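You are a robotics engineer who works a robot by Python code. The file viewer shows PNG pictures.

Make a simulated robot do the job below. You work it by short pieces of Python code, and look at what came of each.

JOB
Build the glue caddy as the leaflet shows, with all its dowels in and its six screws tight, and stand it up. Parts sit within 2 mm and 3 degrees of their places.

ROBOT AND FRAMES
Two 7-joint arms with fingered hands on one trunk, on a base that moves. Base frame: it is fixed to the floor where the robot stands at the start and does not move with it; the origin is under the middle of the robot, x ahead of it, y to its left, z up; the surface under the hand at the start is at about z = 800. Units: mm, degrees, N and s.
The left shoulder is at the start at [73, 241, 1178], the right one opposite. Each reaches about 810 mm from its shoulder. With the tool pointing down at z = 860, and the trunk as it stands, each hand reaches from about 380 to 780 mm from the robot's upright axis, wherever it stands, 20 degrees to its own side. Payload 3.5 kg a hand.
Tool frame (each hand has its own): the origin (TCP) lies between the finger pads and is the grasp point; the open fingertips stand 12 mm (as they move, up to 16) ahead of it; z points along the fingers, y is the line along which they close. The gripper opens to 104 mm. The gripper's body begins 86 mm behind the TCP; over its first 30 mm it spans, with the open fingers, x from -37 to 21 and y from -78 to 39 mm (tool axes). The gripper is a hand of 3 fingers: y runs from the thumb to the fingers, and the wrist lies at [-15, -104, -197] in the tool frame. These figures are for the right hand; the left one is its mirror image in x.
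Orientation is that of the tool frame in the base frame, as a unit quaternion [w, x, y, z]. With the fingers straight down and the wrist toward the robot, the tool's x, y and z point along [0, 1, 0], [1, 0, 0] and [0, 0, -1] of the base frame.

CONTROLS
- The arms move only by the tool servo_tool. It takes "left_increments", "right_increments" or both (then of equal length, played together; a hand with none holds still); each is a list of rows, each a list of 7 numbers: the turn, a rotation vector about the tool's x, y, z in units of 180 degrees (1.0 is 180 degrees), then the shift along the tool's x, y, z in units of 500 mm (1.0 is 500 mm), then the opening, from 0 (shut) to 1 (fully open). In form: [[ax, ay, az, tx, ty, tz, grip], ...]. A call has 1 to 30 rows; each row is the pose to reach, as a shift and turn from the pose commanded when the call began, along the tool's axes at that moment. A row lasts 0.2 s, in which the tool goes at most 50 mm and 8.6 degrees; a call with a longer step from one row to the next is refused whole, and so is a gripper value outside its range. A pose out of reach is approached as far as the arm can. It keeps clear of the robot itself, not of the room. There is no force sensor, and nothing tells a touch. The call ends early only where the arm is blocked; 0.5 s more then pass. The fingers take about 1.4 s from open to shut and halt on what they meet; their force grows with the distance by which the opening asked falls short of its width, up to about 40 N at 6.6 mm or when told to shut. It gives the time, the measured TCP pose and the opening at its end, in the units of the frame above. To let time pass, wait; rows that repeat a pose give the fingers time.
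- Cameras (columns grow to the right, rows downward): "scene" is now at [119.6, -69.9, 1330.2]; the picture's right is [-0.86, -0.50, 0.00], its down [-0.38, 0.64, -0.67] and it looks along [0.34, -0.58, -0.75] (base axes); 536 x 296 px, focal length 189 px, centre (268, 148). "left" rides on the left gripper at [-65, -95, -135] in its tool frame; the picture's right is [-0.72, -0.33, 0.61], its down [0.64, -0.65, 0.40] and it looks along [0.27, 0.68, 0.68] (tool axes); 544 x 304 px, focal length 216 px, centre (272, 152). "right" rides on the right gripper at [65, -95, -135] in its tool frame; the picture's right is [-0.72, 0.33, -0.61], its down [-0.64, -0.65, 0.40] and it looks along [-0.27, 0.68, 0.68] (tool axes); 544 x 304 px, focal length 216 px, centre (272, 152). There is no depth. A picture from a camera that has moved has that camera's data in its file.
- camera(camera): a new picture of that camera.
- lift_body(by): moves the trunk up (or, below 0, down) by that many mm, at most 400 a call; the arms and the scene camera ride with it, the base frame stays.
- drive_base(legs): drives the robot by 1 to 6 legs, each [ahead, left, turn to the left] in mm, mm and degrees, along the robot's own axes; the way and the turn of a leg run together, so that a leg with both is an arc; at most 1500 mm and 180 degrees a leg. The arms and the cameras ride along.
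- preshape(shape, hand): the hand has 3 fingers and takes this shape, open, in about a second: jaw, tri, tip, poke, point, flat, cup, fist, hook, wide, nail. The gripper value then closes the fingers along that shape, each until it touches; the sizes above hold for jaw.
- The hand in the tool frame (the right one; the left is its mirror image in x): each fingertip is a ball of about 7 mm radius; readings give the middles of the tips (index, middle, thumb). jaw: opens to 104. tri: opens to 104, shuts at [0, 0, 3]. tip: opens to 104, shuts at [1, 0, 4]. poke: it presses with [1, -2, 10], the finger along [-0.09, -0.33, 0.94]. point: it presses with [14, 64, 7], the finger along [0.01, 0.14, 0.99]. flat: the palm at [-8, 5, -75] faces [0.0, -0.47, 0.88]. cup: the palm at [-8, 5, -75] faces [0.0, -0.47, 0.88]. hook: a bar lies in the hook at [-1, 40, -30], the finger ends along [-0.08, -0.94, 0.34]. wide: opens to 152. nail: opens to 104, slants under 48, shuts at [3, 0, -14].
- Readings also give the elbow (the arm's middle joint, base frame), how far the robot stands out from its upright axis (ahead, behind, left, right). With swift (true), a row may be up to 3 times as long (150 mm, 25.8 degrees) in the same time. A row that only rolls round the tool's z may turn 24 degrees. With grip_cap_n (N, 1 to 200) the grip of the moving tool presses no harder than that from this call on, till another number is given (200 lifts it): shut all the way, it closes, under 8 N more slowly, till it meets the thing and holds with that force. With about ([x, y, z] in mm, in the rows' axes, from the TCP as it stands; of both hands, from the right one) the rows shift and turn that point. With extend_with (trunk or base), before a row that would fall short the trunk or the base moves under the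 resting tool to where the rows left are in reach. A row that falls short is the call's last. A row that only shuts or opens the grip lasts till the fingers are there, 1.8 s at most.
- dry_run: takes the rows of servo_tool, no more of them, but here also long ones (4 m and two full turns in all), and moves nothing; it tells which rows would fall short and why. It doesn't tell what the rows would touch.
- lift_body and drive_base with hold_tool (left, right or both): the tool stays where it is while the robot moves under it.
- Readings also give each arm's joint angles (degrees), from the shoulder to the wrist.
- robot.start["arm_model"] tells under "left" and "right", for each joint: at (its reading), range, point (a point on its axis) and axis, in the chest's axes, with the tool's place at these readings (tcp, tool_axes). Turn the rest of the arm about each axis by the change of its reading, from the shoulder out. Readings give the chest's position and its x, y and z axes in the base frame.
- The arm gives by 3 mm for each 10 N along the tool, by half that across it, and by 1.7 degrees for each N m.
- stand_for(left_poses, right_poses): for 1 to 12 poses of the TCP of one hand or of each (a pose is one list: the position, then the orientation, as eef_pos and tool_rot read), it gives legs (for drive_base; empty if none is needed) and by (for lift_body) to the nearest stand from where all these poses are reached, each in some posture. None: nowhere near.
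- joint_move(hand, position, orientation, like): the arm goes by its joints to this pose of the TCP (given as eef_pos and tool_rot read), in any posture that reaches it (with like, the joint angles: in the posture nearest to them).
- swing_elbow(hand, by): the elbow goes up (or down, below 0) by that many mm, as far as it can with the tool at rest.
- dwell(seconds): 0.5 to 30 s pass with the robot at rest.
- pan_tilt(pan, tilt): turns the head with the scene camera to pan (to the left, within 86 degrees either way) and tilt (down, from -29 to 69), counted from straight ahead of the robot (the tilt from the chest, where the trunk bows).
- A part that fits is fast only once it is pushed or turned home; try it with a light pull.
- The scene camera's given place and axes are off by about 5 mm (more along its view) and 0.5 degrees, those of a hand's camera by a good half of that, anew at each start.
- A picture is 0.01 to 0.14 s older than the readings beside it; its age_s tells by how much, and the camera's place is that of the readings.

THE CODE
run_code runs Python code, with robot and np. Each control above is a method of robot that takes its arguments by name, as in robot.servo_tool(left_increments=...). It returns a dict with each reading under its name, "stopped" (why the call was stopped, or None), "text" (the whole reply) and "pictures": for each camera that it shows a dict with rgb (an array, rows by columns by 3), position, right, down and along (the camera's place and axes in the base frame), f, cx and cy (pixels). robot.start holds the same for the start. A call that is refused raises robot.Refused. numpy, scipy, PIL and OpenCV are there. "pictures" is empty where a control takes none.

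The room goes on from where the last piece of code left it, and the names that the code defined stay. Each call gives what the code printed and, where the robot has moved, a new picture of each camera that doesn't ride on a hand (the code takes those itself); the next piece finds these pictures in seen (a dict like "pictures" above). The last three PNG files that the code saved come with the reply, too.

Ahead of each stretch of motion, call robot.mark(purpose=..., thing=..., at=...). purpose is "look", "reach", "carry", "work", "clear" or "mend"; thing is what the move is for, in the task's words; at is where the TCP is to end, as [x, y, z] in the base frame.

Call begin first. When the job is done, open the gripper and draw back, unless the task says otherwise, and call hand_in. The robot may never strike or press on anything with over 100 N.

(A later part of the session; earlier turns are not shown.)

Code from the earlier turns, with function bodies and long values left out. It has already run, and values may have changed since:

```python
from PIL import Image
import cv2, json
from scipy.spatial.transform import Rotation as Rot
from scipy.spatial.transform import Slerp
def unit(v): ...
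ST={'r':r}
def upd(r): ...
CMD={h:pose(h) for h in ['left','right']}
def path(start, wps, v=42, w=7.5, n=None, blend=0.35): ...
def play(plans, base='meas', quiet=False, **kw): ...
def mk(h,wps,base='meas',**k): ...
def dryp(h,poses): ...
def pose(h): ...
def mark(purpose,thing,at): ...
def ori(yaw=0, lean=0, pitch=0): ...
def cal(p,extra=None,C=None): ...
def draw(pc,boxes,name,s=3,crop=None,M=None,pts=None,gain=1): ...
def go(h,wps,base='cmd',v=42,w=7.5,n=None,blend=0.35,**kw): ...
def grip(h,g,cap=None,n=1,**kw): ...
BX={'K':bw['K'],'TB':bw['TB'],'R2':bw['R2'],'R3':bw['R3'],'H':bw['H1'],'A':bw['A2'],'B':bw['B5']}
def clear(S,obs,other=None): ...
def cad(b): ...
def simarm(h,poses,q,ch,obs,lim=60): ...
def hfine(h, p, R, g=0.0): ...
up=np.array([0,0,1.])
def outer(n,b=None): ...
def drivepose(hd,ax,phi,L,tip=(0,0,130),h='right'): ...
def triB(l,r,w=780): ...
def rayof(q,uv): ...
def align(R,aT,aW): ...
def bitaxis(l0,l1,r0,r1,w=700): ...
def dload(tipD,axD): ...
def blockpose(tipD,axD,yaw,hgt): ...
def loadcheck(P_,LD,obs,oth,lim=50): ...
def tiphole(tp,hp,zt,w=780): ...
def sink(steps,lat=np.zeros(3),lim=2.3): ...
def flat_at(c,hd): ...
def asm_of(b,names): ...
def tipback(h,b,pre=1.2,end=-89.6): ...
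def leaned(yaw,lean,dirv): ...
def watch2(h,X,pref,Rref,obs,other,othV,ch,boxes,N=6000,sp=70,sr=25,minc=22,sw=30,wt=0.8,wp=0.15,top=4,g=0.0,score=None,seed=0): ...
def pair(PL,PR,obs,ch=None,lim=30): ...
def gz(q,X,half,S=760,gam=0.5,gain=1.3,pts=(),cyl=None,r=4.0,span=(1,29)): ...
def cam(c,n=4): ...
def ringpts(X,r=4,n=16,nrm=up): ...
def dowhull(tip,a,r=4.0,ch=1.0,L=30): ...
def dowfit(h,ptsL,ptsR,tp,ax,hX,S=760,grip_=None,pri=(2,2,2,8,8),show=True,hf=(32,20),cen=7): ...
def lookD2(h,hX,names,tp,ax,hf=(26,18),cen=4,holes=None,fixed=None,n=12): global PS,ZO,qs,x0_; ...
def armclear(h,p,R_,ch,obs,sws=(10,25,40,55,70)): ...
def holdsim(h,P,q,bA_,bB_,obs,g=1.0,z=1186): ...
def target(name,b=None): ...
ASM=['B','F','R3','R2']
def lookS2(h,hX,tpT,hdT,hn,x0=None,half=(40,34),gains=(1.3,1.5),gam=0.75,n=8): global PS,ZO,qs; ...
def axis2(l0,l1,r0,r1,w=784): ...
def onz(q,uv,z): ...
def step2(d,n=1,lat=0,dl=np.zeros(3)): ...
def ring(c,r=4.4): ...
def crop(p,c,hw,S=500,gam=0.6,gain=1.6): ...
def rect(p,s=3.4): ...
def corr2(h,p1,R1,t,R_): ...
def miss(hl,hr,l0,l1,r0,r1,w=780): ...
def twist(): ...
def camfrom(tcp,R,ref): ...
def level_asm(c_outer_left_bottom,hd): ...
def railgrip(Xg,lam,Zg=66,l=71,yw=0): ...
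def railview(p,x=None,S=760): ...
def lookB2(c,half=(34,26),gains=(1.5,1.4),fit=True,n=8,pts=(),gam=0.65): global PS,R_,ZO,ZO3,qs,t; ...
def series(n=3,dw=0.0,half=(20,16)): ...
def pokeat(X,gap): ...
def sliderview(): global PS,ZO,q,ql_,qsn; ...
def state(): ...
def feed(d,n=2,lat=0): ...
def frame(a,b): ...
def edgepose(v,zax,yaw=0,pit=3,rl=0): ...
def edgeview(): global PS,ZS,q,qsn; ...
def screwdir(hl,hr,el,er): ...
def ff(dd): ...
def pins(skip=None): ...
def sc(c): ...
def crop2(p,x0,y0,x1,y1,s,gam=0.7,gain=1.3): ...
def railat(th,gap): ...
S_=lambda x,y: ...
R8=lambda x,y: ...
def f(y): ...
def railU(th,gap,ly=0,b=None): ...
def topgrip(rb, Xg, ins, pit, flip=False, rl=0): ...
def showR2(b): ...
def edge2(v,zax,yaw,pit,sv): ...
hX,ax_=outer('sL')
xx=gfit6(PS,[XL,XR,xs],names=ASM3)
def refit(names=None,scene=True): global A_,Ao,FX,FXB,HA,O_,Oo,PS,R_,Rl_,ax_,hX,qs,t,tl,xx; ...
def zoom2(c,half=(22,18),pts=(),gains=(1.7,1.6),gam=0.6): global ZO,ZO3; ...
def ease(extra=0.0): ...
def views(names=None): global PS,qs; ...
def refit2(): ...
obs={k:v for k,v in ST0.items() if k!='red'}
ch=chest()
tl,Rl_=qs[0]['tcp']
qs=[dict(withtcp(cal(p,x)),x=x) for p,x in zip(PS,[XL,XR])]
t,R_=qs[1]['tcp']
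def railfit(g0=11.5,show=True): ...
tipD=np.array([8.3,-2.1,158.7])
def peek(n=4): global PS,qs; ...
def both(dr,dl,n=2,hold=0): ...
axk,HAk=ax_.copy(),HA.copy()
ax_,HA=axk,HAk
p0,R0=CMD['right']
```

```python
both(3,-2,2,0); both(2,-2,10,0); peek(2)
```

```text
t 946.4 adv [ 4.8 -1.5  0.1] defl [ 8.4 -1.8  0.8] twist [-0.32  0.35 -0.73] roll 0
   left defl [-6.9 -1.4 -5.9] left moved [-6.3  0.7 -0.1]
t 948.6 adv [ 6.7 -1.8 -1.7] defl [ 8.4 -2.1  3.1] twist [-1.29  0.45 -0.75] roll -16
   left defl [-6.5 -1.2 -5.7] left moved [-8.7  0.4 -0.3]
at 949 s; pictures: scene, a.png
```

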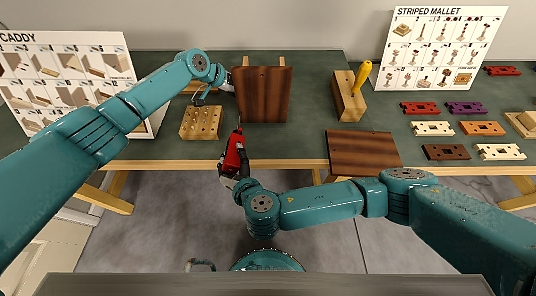

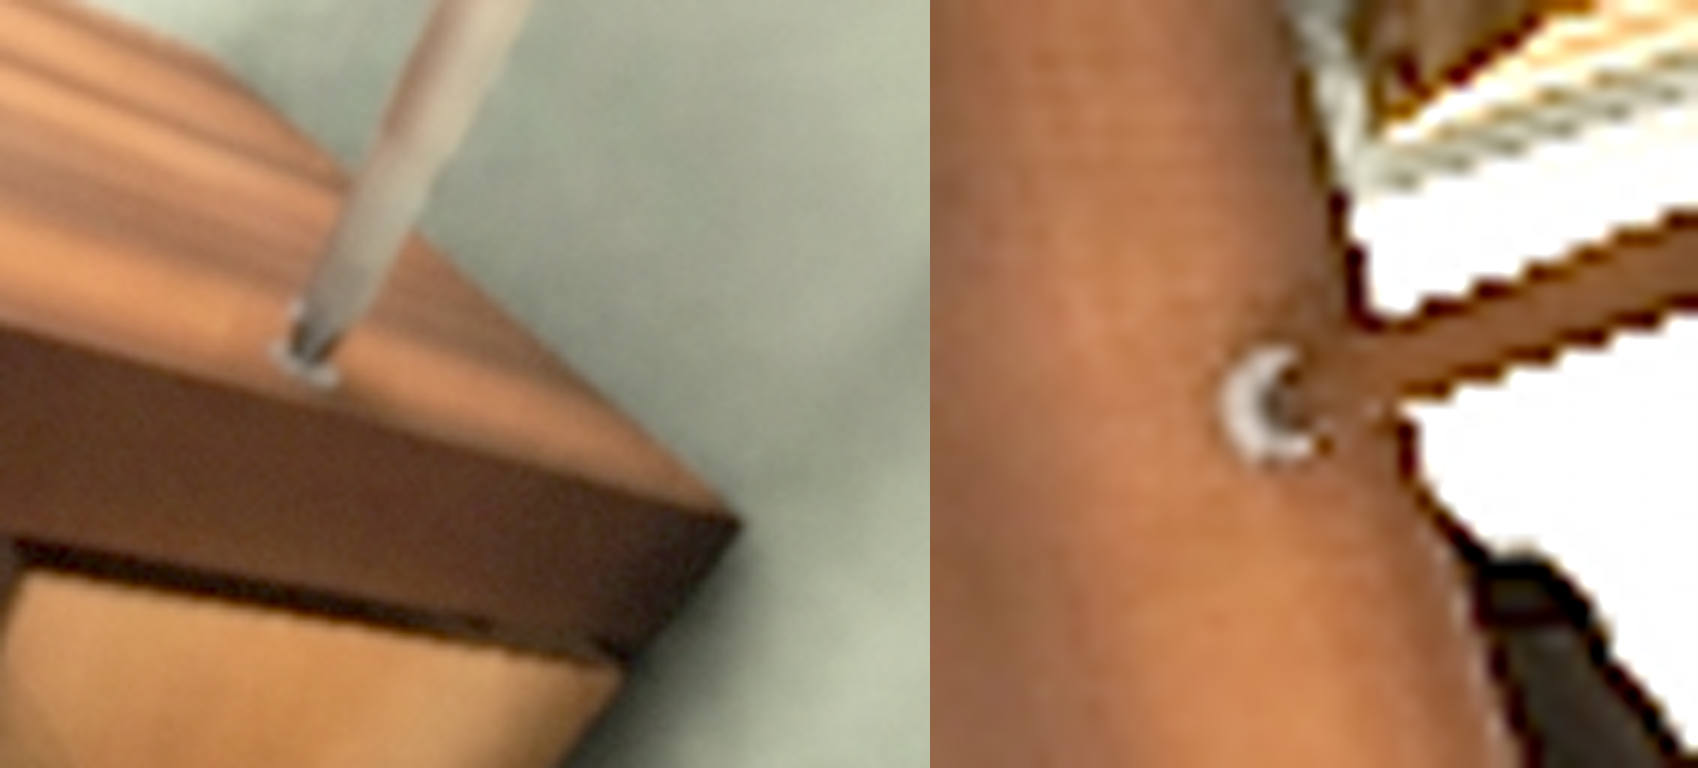

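```python
both(5,-3,3,4); peek(2)
```

```text
t 952.5 adv [ 7.8 -1.9 -1. ] defl [12.3 -3.2  3.7] twist [-1.63  0.41 -0.75] roll -25
   left defl [-8.  -1.4 -5.7] left moved [-10.2   0.6  -0.3]
at 953 s; pictures: scene, a.png
```

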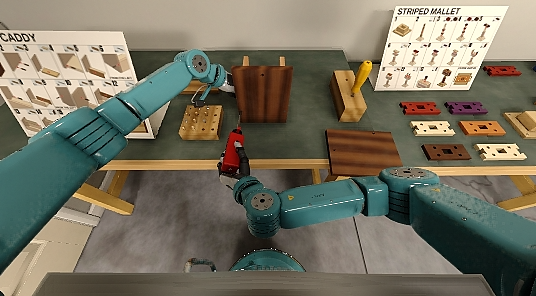

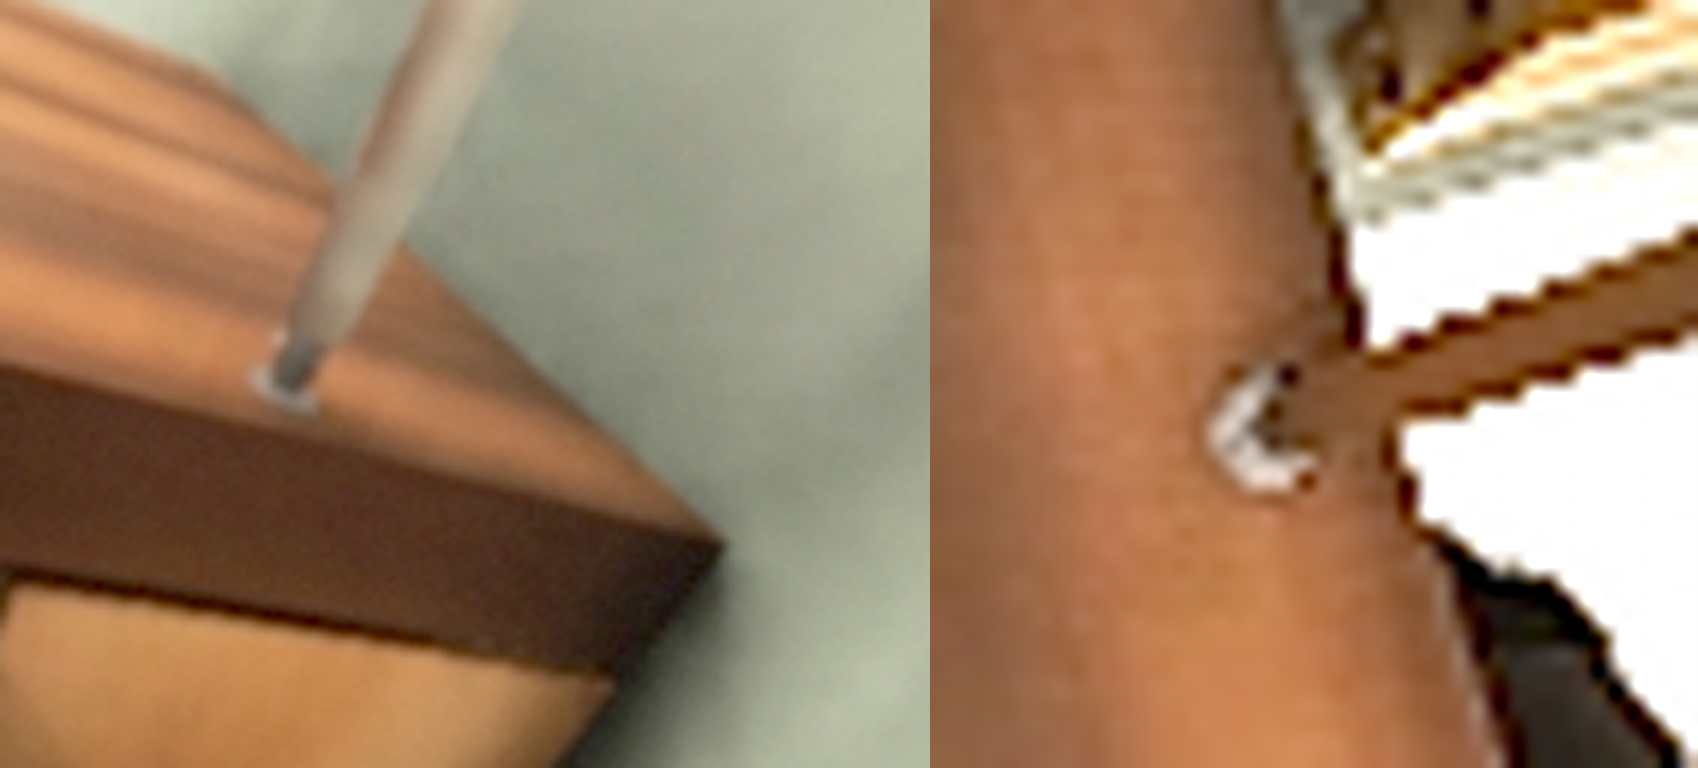

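```python
both(3,-1,2,6); peek(2); Image.open('a.png').save('b.png')
def still(k=3):
    a=[cam('left',1)['rgbf'][45:100,285:335] for _ in range(k)]; print('frame change',[round(float(np.abs(cv2.blur(a[i],(3,3))/a[i].mean()-cv2.blur(a[0],(3,3))/a[0].mean()).max()),2) for i in range(1,k)])
still(4)
```

```text
t 956.7 adv [10.7 -1.2 -0.5] defl [12.5 -4.7  3.9] twist [-1.99  0.46 -0.8 ] roll -27
   left defl [-8.6 -0.  -4.5] left moved [-10.6  -0.7  -1.5]
frame change [0.1, 0.06, 0.07]
at 958 s; pictures: scene, a.png, b.png
```

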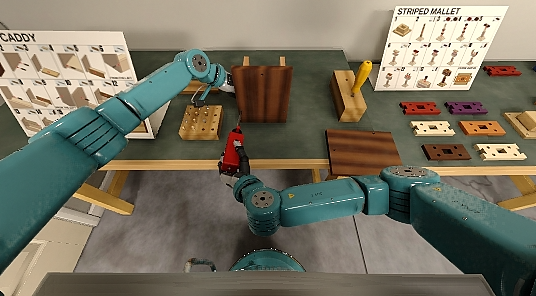

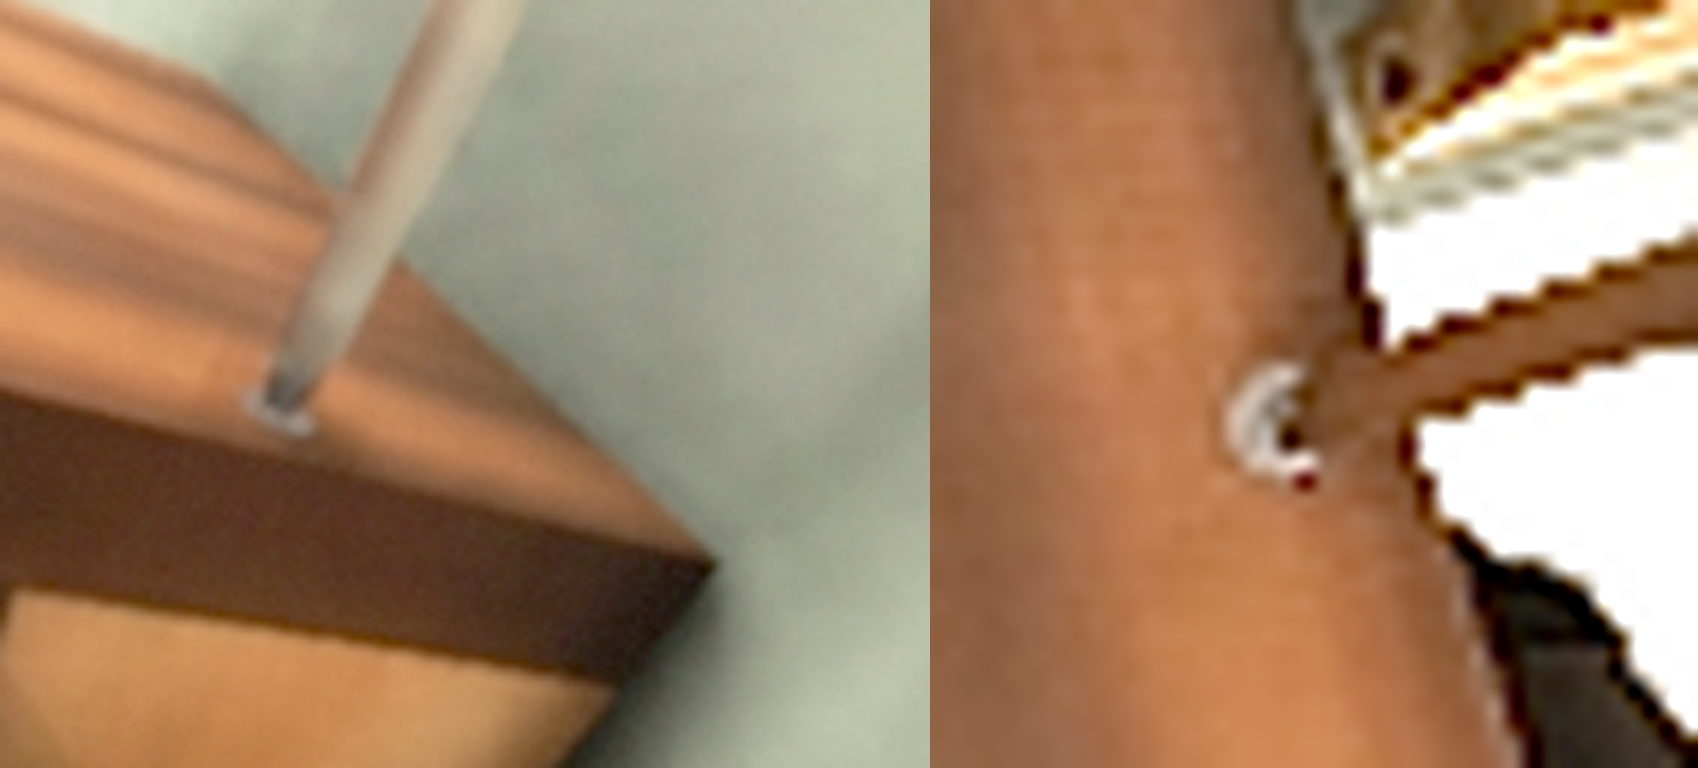

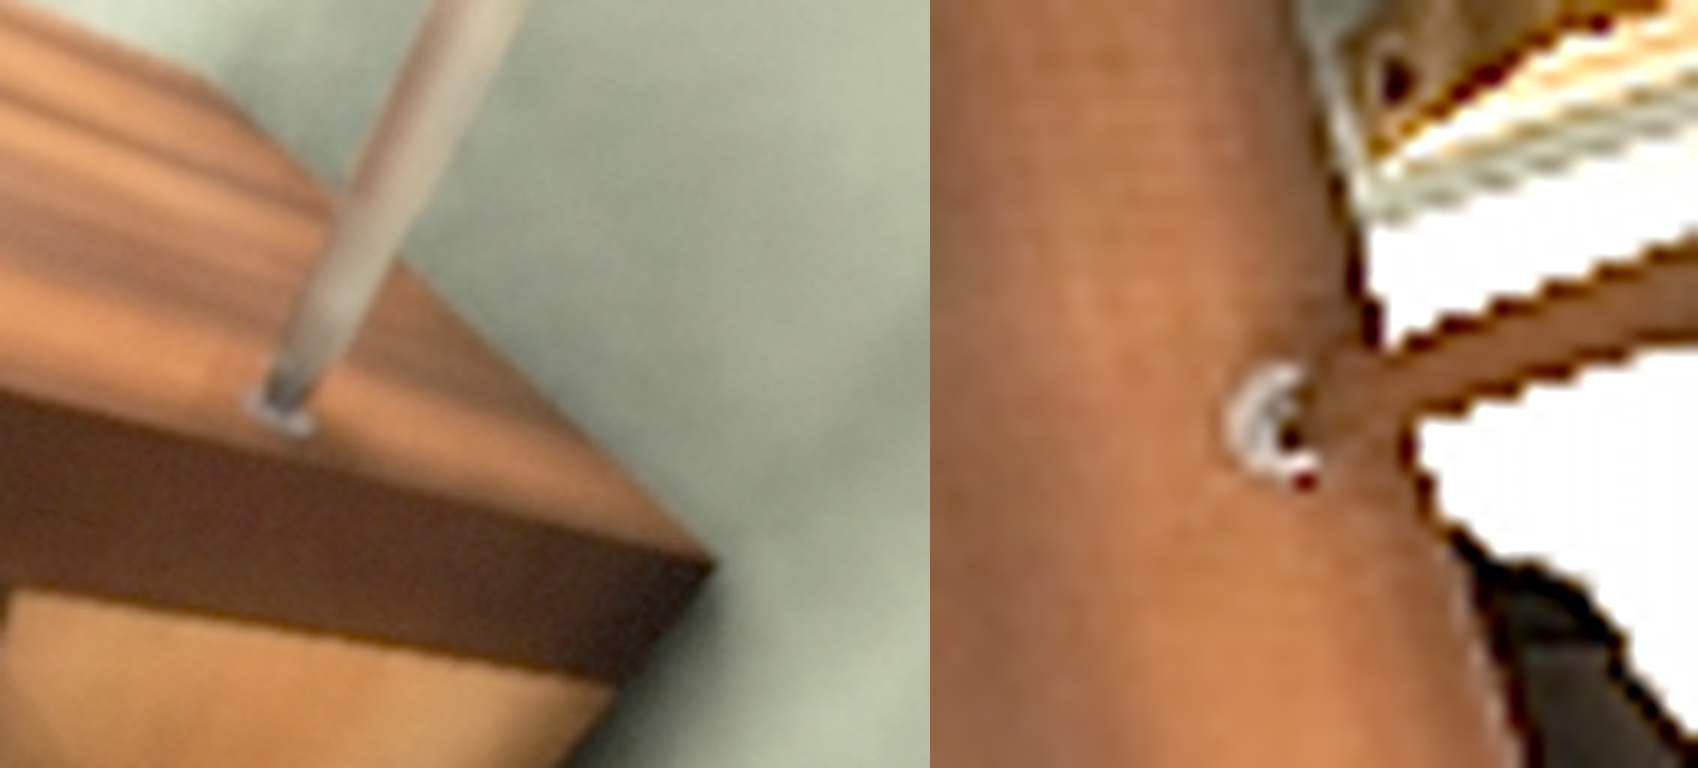

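```python
both(3.5,-1,2,3)
def series2(n=4,cl=(303,92),hl=16,hr=14):
    rows=[[],[]]
    for k in range(n):
        p=cam('left',1); rows[0].append(cv2.resize(crop2(p,cl[0]-hl,cl[1]-hl,cl[0]+hl,cl[1]+hl,12,gam=0.6,gain=1.6),(390,390)))
        q=cal(cam('right',1),xx[1]); rows[1].append(gz(q,hX,hr+4,S=390,gam=0.65,gain=1.45)[0])
    Image.fromarray(np.vstack([np.hstack(r) for r in rows])).save('a.png')
series2()
```

```text
t 959.2 adv [11.2 -2.1 -3. ] defl [15.4 -4.6  7.3] twist [-2.38  0.66 -1.36] roll -33
   left defl [-7.4 -1.1 -5. ] left moved [-12.8   0.4  -1. ]
at 959 s; pictures: scene, a.png
```

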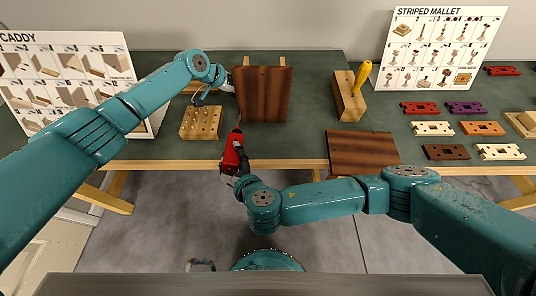

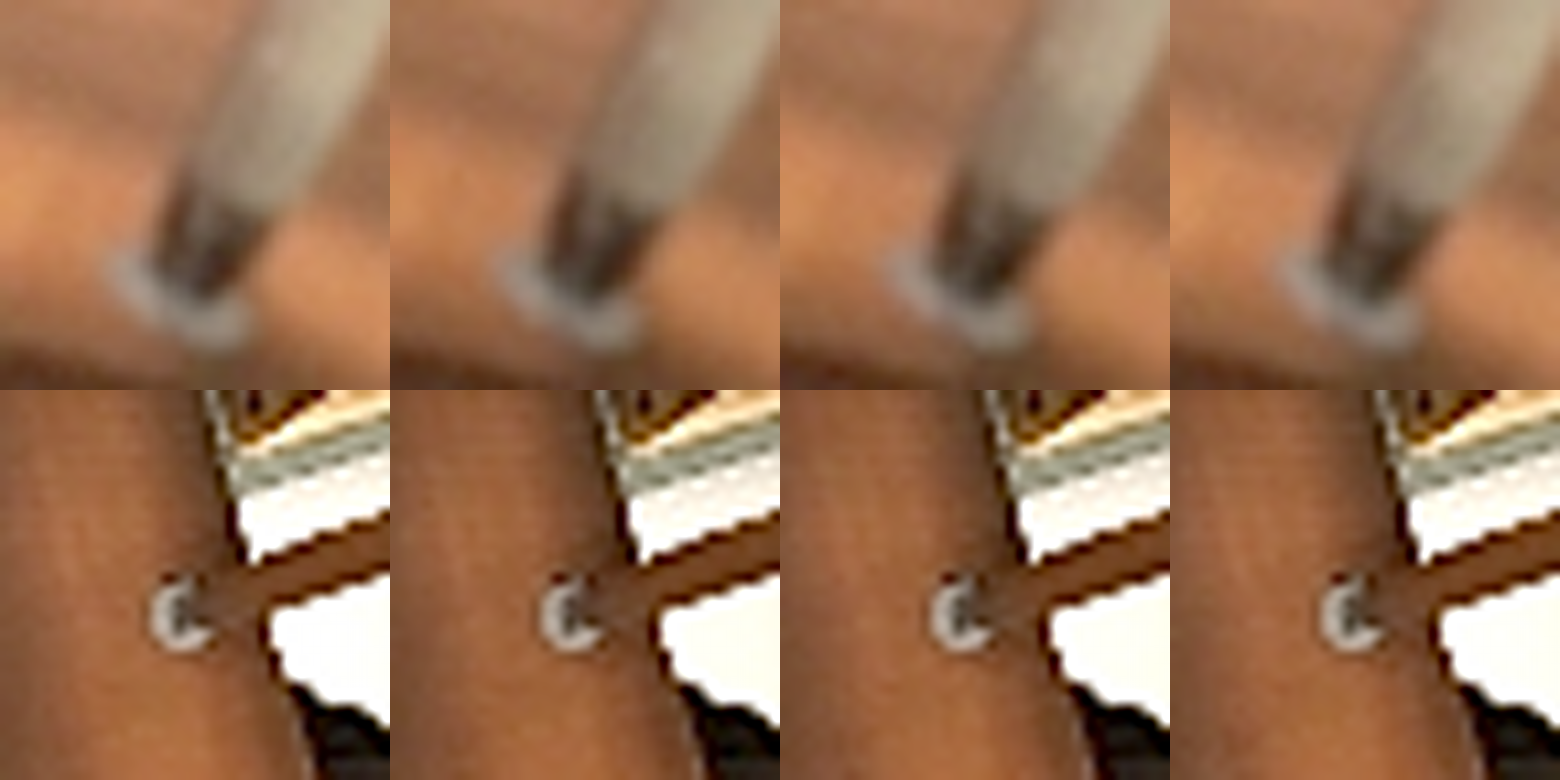

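```python
A0=np.array(Image.open('a.png'))[:,:390]; upd(robot.dwell(seconds=1.0)); state(); series2(3); A1=np.array(Image.open('a.png')); Image.fromarray(np.hstack([A0,A1])).save('a.png')
```

```text
t 960.3 adv [11.8 -2.2 -2.8] defl [14.9 -4.6  7.1] twist [-2.31  0.7  -1.28] roll -36
at 960 s; pictures: scene, a.png
```

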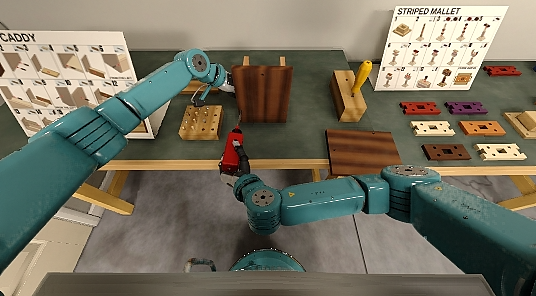

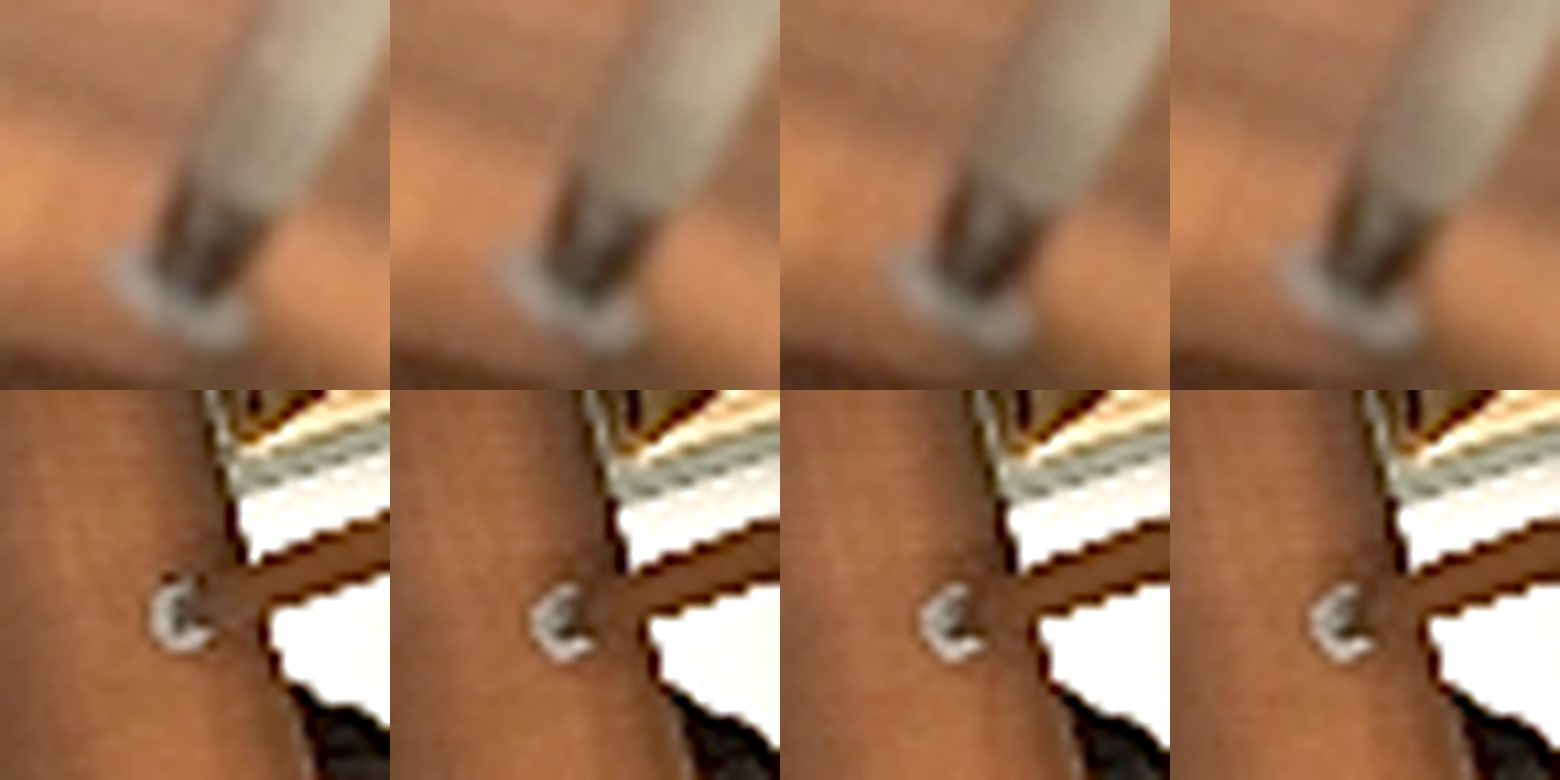

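```python
mark('clear','screw',pose('right')[0]-ax_*20)
pm,Rm=pose('right'); p0,R0=CMD['right']; pu=pm-ax_*2+up*1.5; pl,Rl=CMD['left']; plm=pose('left')[0]+ax_*0.5
wp=[(p0+(pu-p0)*(k+1)/3,R0,0) for k in range(3)]+[(pu-ax_*d,R0,0) for d in (6,14)]
wl=[(pl+(plm-pl)*(k+1)/3,Rl,0) for k in range(3)]
play({'right':wp,'left':wl},'cmd',quiet=True); state(); play({'left':[(plm,Rl,0.4)]},'cmd',quiet=True)
O_,A_=cad(BX['B']); BX.update(level_asm((O_+A_@[80,0,-18])[:2],1.2)); refit(names=ASM); print(np.degrees(np.arctan2(A_[1,2],A_[0,2])),A_[2].round(3),hX.round(1))
Image.fromarray(np.vstack([draw(q,{k:BX[k] for k in ASM},None,2,gain=1.3,pts=[t+R_@tipD]) for q in qs])).save('a.png')
```

```text
t 961.8 adv [-2.4 -4.1 -2.2] defl [-1.8  1.9  0.9] twist [ 0.2   0.09 -0.25] roll -23
assembly moved [ 1.93  1.67  0.36 -0.02 -0.07 -1.29]
-0.0925878939877182 [-0.  1.  0.] [ 534.9 -297.3  858.5]
at 963 s; pictures: scene, a.png
```

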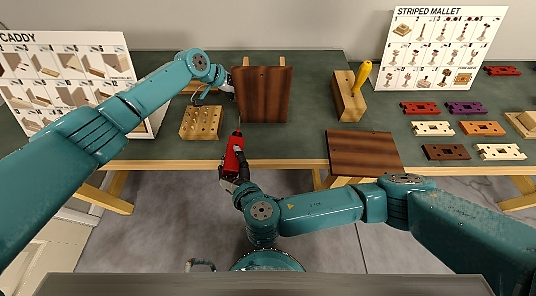

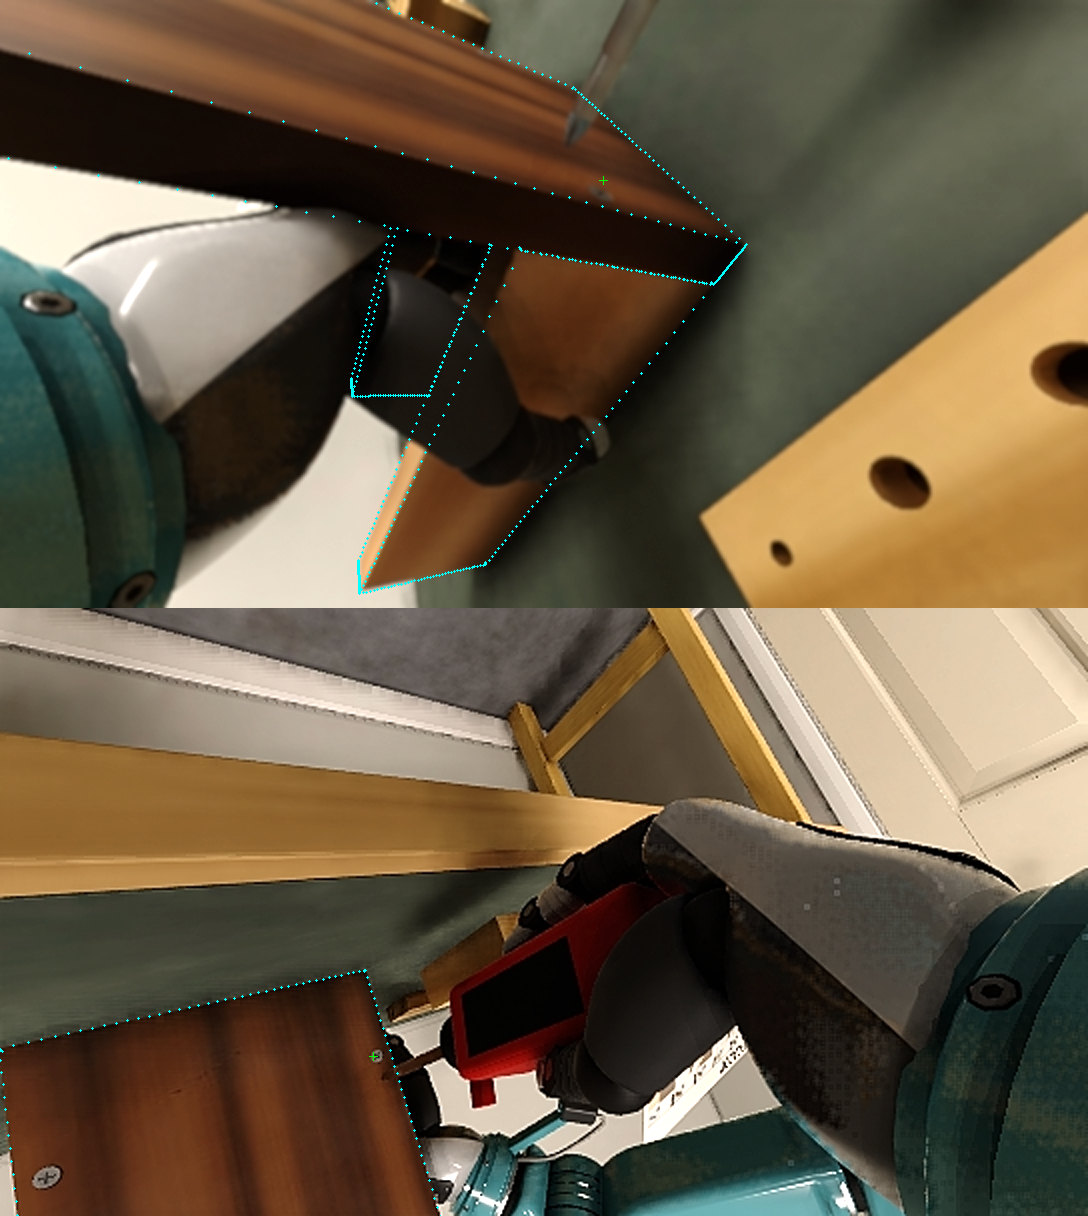

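```python
zoom2(hX-ax_*25,(50,24),[hX])
```

```text
at 963 s; pictures: a.png
```

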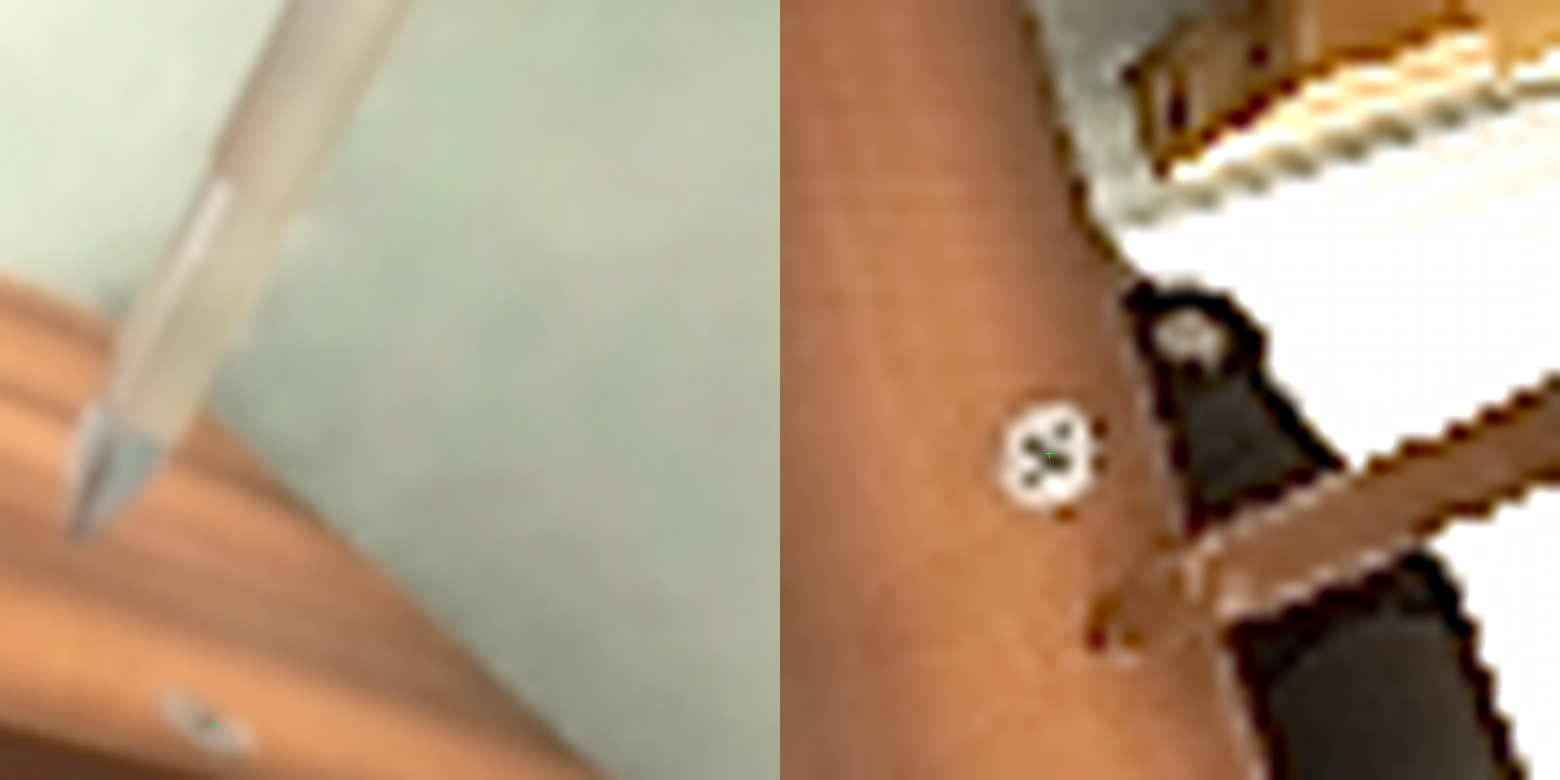

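```python
Xt=triB((75,545),(1092,640)); axn=bitaxis((140,400),(345,20),(1240,582),(1550,434),w=780); tipD=R_.T@(Xt-t); print(ST['r']['right_fingertips'])
axD=unit(axn); LD=dload(tipD,axD); obs.update({k:BX[k] for k in ASM})
SN='sR'; hX,ax_=outer('sR'); ax_=unit(ax_*[1,1,0]); HA=np.array([ax_,np.cross(up,ax_),up]).T
RDv=align(drivepose(hX,ax_,38,9,tip=tipD)[1],axD,ax_); pD=hX-ax_*9-RDv@tipD
pr,Rr=CMD['right']; PR=mk('right',[((pr+pD)/2-ax_*5,Slerp([0,1],Rot.from_matrix([Rr,RDv]))(0.6).as_matrix()),(pD-ax_*3,RDv),(pD,RDv)],'cmd',n=8); dryp('right',PR); loadcheck(PR,LD,obs,None)
hd=np.degrees(np.arctan2(ax_[1],ax_[0])); RG=ori(hd); pG=O_+A_@[-58,130,-9]; pG[2]=930.5
pl,Rl=CMD['left']; slr=Slerp([0,1],Rot.from_matrix([Rl,RG]))
WL=[(pl+A_@[3,20,14],Rl,0.4),(pl+A_@[10,75,24],Rl,0.4),(O_+A_@[95,165,85],slr(0.15).as_matrix(),0.4),(O_+A_@[50,245,35],slr(0.6).as_matrix(),0.45),(pG+up*118,RG,0.45),(pG+up*70,RG,0.45),(pG+up*3,RG,0.42)]
PL=mk('left',WL,'cmd'); simarm('left',PL,np.array(ST['r']['left_joint angles']),ch,obs); print([round(min(clear(hfine('left',*x),{k:BX[k] for k in ASM}).values())) for x in PL]); pair(PL,PR,obs)
```

```text
rel hole [-7.93 -4.07 14.8 ] tool [ -3.4 -11.9 153.3] [array([-0.1, -0. ]), array([ 0., -0.])]
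tool [ 0.03 -0.1   0.99] hole [ 1.   -0.07  0.03]
[[10.0, 15.3, 2.7], [-6.7, 28.4, 5.7], [-23.7, -22.1, -2.0]]
every row is in reach
right fingertips at the last pose, as now bent (base frame): [[186.0, -546.0, 837.0], [195.0, -527.0, 842.0], [180.0, -554.0, 886.0]]
load {'table': (34, 7), 'B': (6, 7), 'F': (46, 7), 'R3': (24, 7), 'R2': (27, 0)}
 n 18 err 0.0 jm 20 [ 78.   1. -70.  74.  31. -86.  65.] sw 63 elbow [ 308. -168. 1087.] {'table': (59, 0), 'Kp': (38, 0), 'B': (-9, 17), 'R2': (20, 0)}
[6, 4, 22, 37, 45, 43, 33, 23, 19, 20, 23, 25, 26, 30, 22, 13, 10, -2]
apart [156, 199, 231, 257, 269, 277, 287, 291, 283, 273, 261, 246, 234, 225, 210, 179, 154, 144] ikerr 0.0 jm 24 16 {('L', 'B'): (-2, 17), ('L', 'F'): (23, 0), ('L', 'R2'): (4, 1)}
at 963 s; pictures: scene
```

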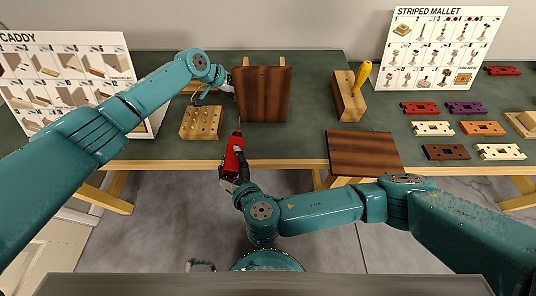

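```python
WL=[(pl+A_@[0,20,14],Rl,0.4),(pl+A_@[2,72,24],Rl,0.4),(O_+A_@[95,165,85],slr(0.15).as_matrix(),0.4),(O_+A_@[50,245,35],slr(0.6).as_matrix(),0.45),(pG+up*115,RG,0.45)]
PL=mk('left',WL,'cmd'); PL=PL+path(PL[-1],[(pG+up*2,RG,0.42)],n=5)
mark('reach','screw',pD)
r=play({'left':PL,'right':[(pr,Rr,0)]*4+PR},'cmd'); print([l for l in r['text'].split('\n') if 'reach' in l or 'short' in l])
refit(names=ASM); print((A_.T@(tl-O_)).round(1))
pl,Rl=CMD['left']; c_=A_[:,2]*(-9-(A_.T@(tl-O_))[2])
play({'left':[(pl+c_-up*3,Rl,0.3)]},'cmd',quiet=True); grip('left',0.0,cap=40)
play({'left':[(pl+c_-up*d,Rl,0) for d in (9,16,22)]},'cmd')
refit(names=ASM); zoom2(hX-ax_*14,(30,24),[hX,t+R_@tipD])
```

```text
left p [ 543.38 -424.37  933.1 ] z [ 0.  0. -1.] y [ 1. -0.  0.] open 44.4 cmd-meas [ 0.25 -1.87 -0.6 ] 0.27 q [80.1, 1.6, -74.1, 74.6, 33.8, -85.2, 67.3]
right p [ 372.36 -447.44  853.5 ] z [ 1.    0.09 -0.03] y [-0.09  0.78 -0.62] open 24.8 cmd-meas [-0.18  1.03 -0.11] 0.57 q [52.4, 42.4, -101.9, 127.6, -32.2, -56.8, -35.0]
t 967.8 stopped None
[]
assembly moved [ 0.59 -0.24 -0.1   0.05  0.04  0.07]
[-56.5 134.1  -7.8]
left p [ 542.19 -425.16  931.4 ] z [-0.01  0.   -1.  ] y [ 1.   -0.   -0.01] open 9.3 cmd-meas [ 0.29 -1.08 -1.9 ] 0.35 q [79.8, 1.6, -74.1, 74.5, 33.8, -85.0, 67.3]
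t 970.3 stopped None
tips [[-5.8, 12.9, 4.7], [10.2, 13.1, 4.3], [-0.3, -12.8, 3.5]]
left p [ 543.36 -425.67  928.4 ] z [ 0.01 -0.   -1.  ] y [ 1.   -0.    0.01] open 9.4 cmd-meas [ -0.88  -0.57 -17.9 ] 0.48 q [79.2, 1.5, -73.9, 73.9, 32.7, -83.9, 67.2]
t 971.3 stopped None
assembly moved [-0.45  0.91  0.59  0.01  0.04 -0.13]
at 971 s; pictures: scene, a.png
```

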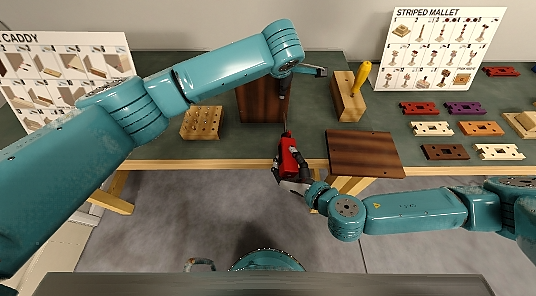

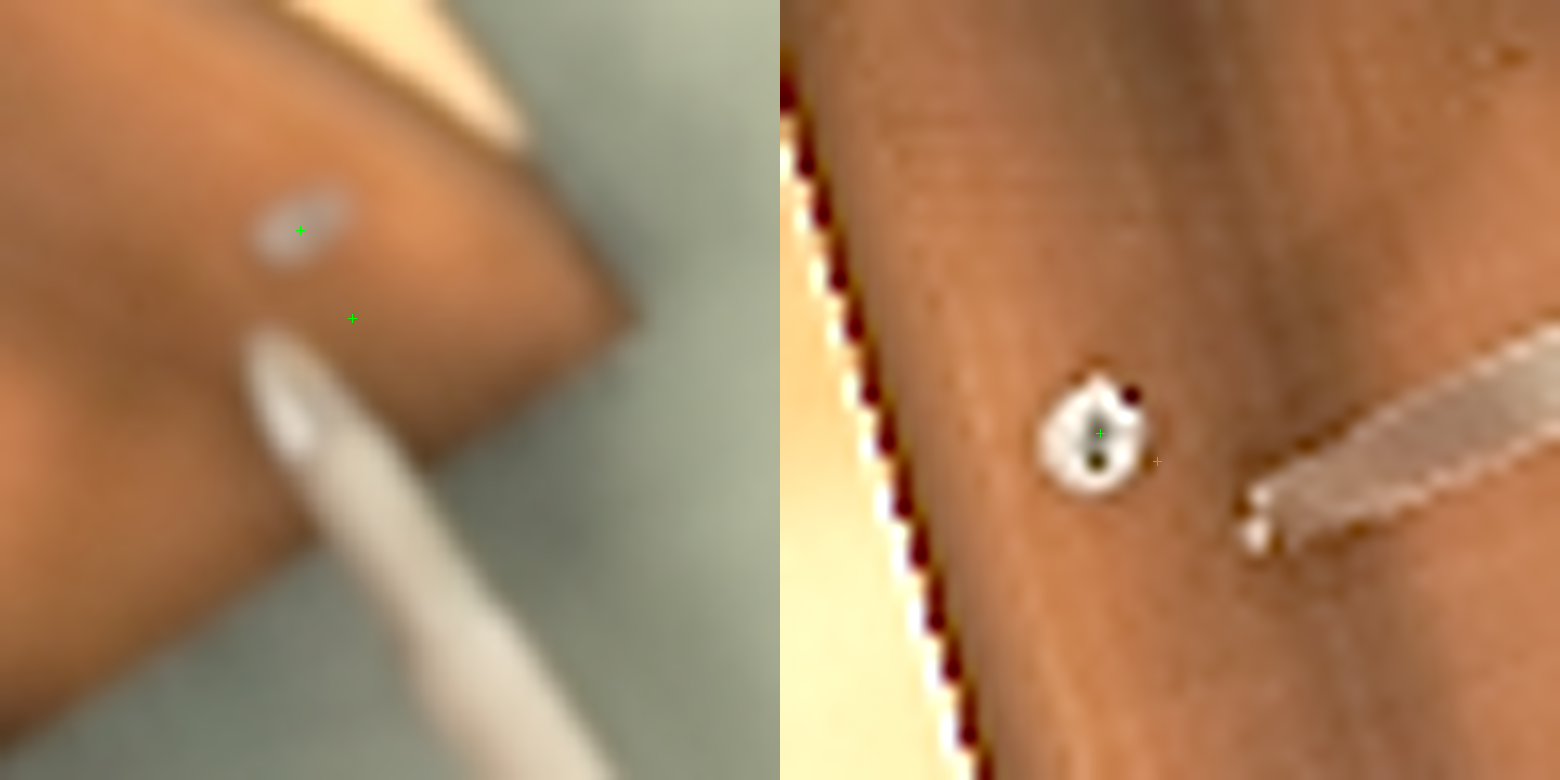

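```python
Xh=triB((302,228),(1095,435)); Xt=triB((260,333),(1248,535)); print('tip-head',(HA.T@(Xt-Xh)).round(1)); axn=bitaxis((345,470),(540,770),(1350,478),(1555,378),w=780); print(ST['r']['right_fingertips'])
```

```text
rel hole [ 0.07 -0.27  0.01] tool [ -0.3 -10.  162.7] [array([ 0.1, -0.1]), array([ 0.1, -0. ])]
rel hole [-9.65  3.93 11.71] tool [-12.4 -13.1 153.1] [array([-0.1,  0.2]), array([-0.2,  0.1])]
tip-head [-9.7  4.2 11.7]
tool [-0.01 -0.07  1.  ] hole [1.   0.04 0.02]
[[3.7, 16.4, 3.1], [-8.8, 25.6, 5.0], [-26.1, -22.9, -3.2]]
at 971 s; pictures: none, as the robot has not moved
```

```python
tipD=R_.T@(Xt-t); axD=unit(axn); ax_=unit(ax_*[1,1,0]); HA=np.array([ax_,np.cross(up,ax_),up]).T
R1=align(R_,axD,ax_); p1=Xh-ax_*2.2-R1@tipD; print(p1)
go('right',[corr2('right',p1,R1,t,R_)],n=3); refit(names=ASM,scene=False); zoom2(hX-ax_*10,(26,20),[hX,t+R_@tipD])
```

```text
[ 378.88 -443.85  848.68]
right p [ 380.65 -445.56  845.6 ] z [ 1.    0.06 -0.05] y [-0.08  0.78 -0.62] open 24.6 cmd-meas [-1.49  0.34 -0.64] 0.33 q [52.3, 41.0, -101.1, 125.1, -30.6, -56.8, -34.1]
t 973.1 stopped None
assembly moved [ 0.42  0.34 -1.62 -0.03 -0.13  0.02]
at 973 s; pictures: scene, a.png
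```

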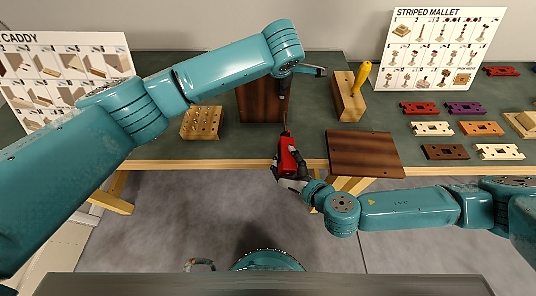

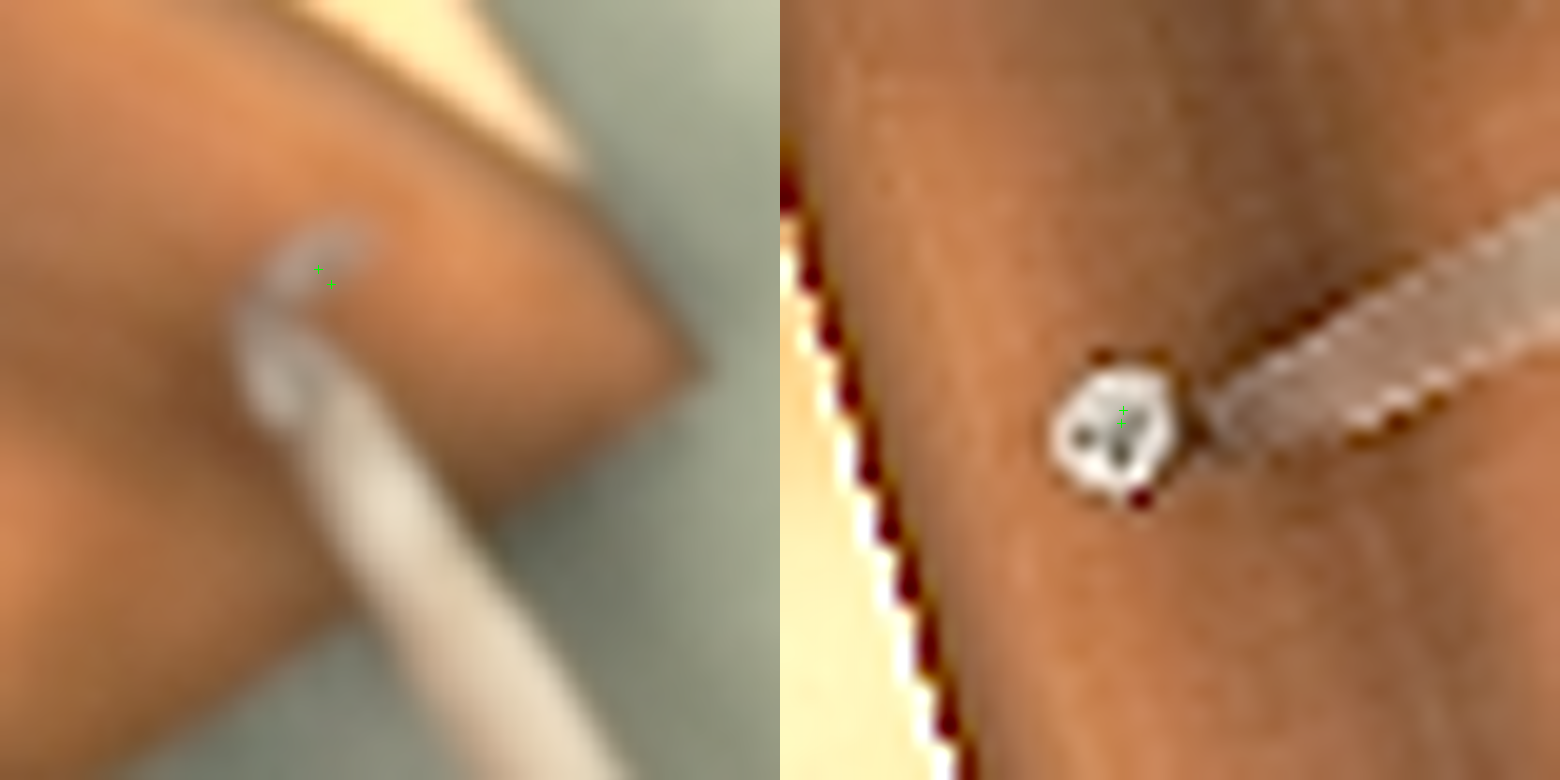

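```python
X,P=miss((315,265),(1117,430),(345,450),(545,770),(1290,398),(1555,268)); Xt=triB((250,305),(1195,445)); print((HA.T@(Xt-X)).round(1))
```

```text
rel hole [ 0.26 -0.14  0.32] tool [-13.1 -13.9 154.3] [array([ 0.1, -0.1]), array([ 0.1, -0. ])]
bit line - head [-0.    4.27  2.85]
rel hole [-0.61  4.15  3.2 ] tool [-18.  -12.3 153.5] [array([ 0.1, -0.2]), array([ 0.2, -0.1])]
[-0.9  4.3  2.9]
at 973 s; pictures: none, as the robot has not moved
```

```python
tipD=R_.T@(Xt-t); pr,Rr=CMD['right']; go('right',[(pr+HA@[-0.6,-4.6,-3.2],Rr)],n=2); print(ST['r']['right_fingertips']); refit(names=ASM,scene=False); zoom2(hX-ax_*10,(26,20),[hX,t+R_@tipD])
```

```text
right p [ 379.39 -450.25  842.1 ] z [ 1.    0.06 -0.05] y [-0.08  0.78 -0.62] open 24.6 cmd-meas [-0.83  0.44 -0.34] 0.33 q [51.8, 41.8, -101.1, 124.8, -31.6, -55.9, -33.4]
t 973.8 stopped None
[[6.1, 13.8, 1.7], [-9.5, 26.0, 5.1], [-26.7, -23.7, -3.1]]
assembly moved [-0.01 -0.12 -1.22 -0.09  0.07  0.04]
at 974 s; pictures: scene, a.png
```

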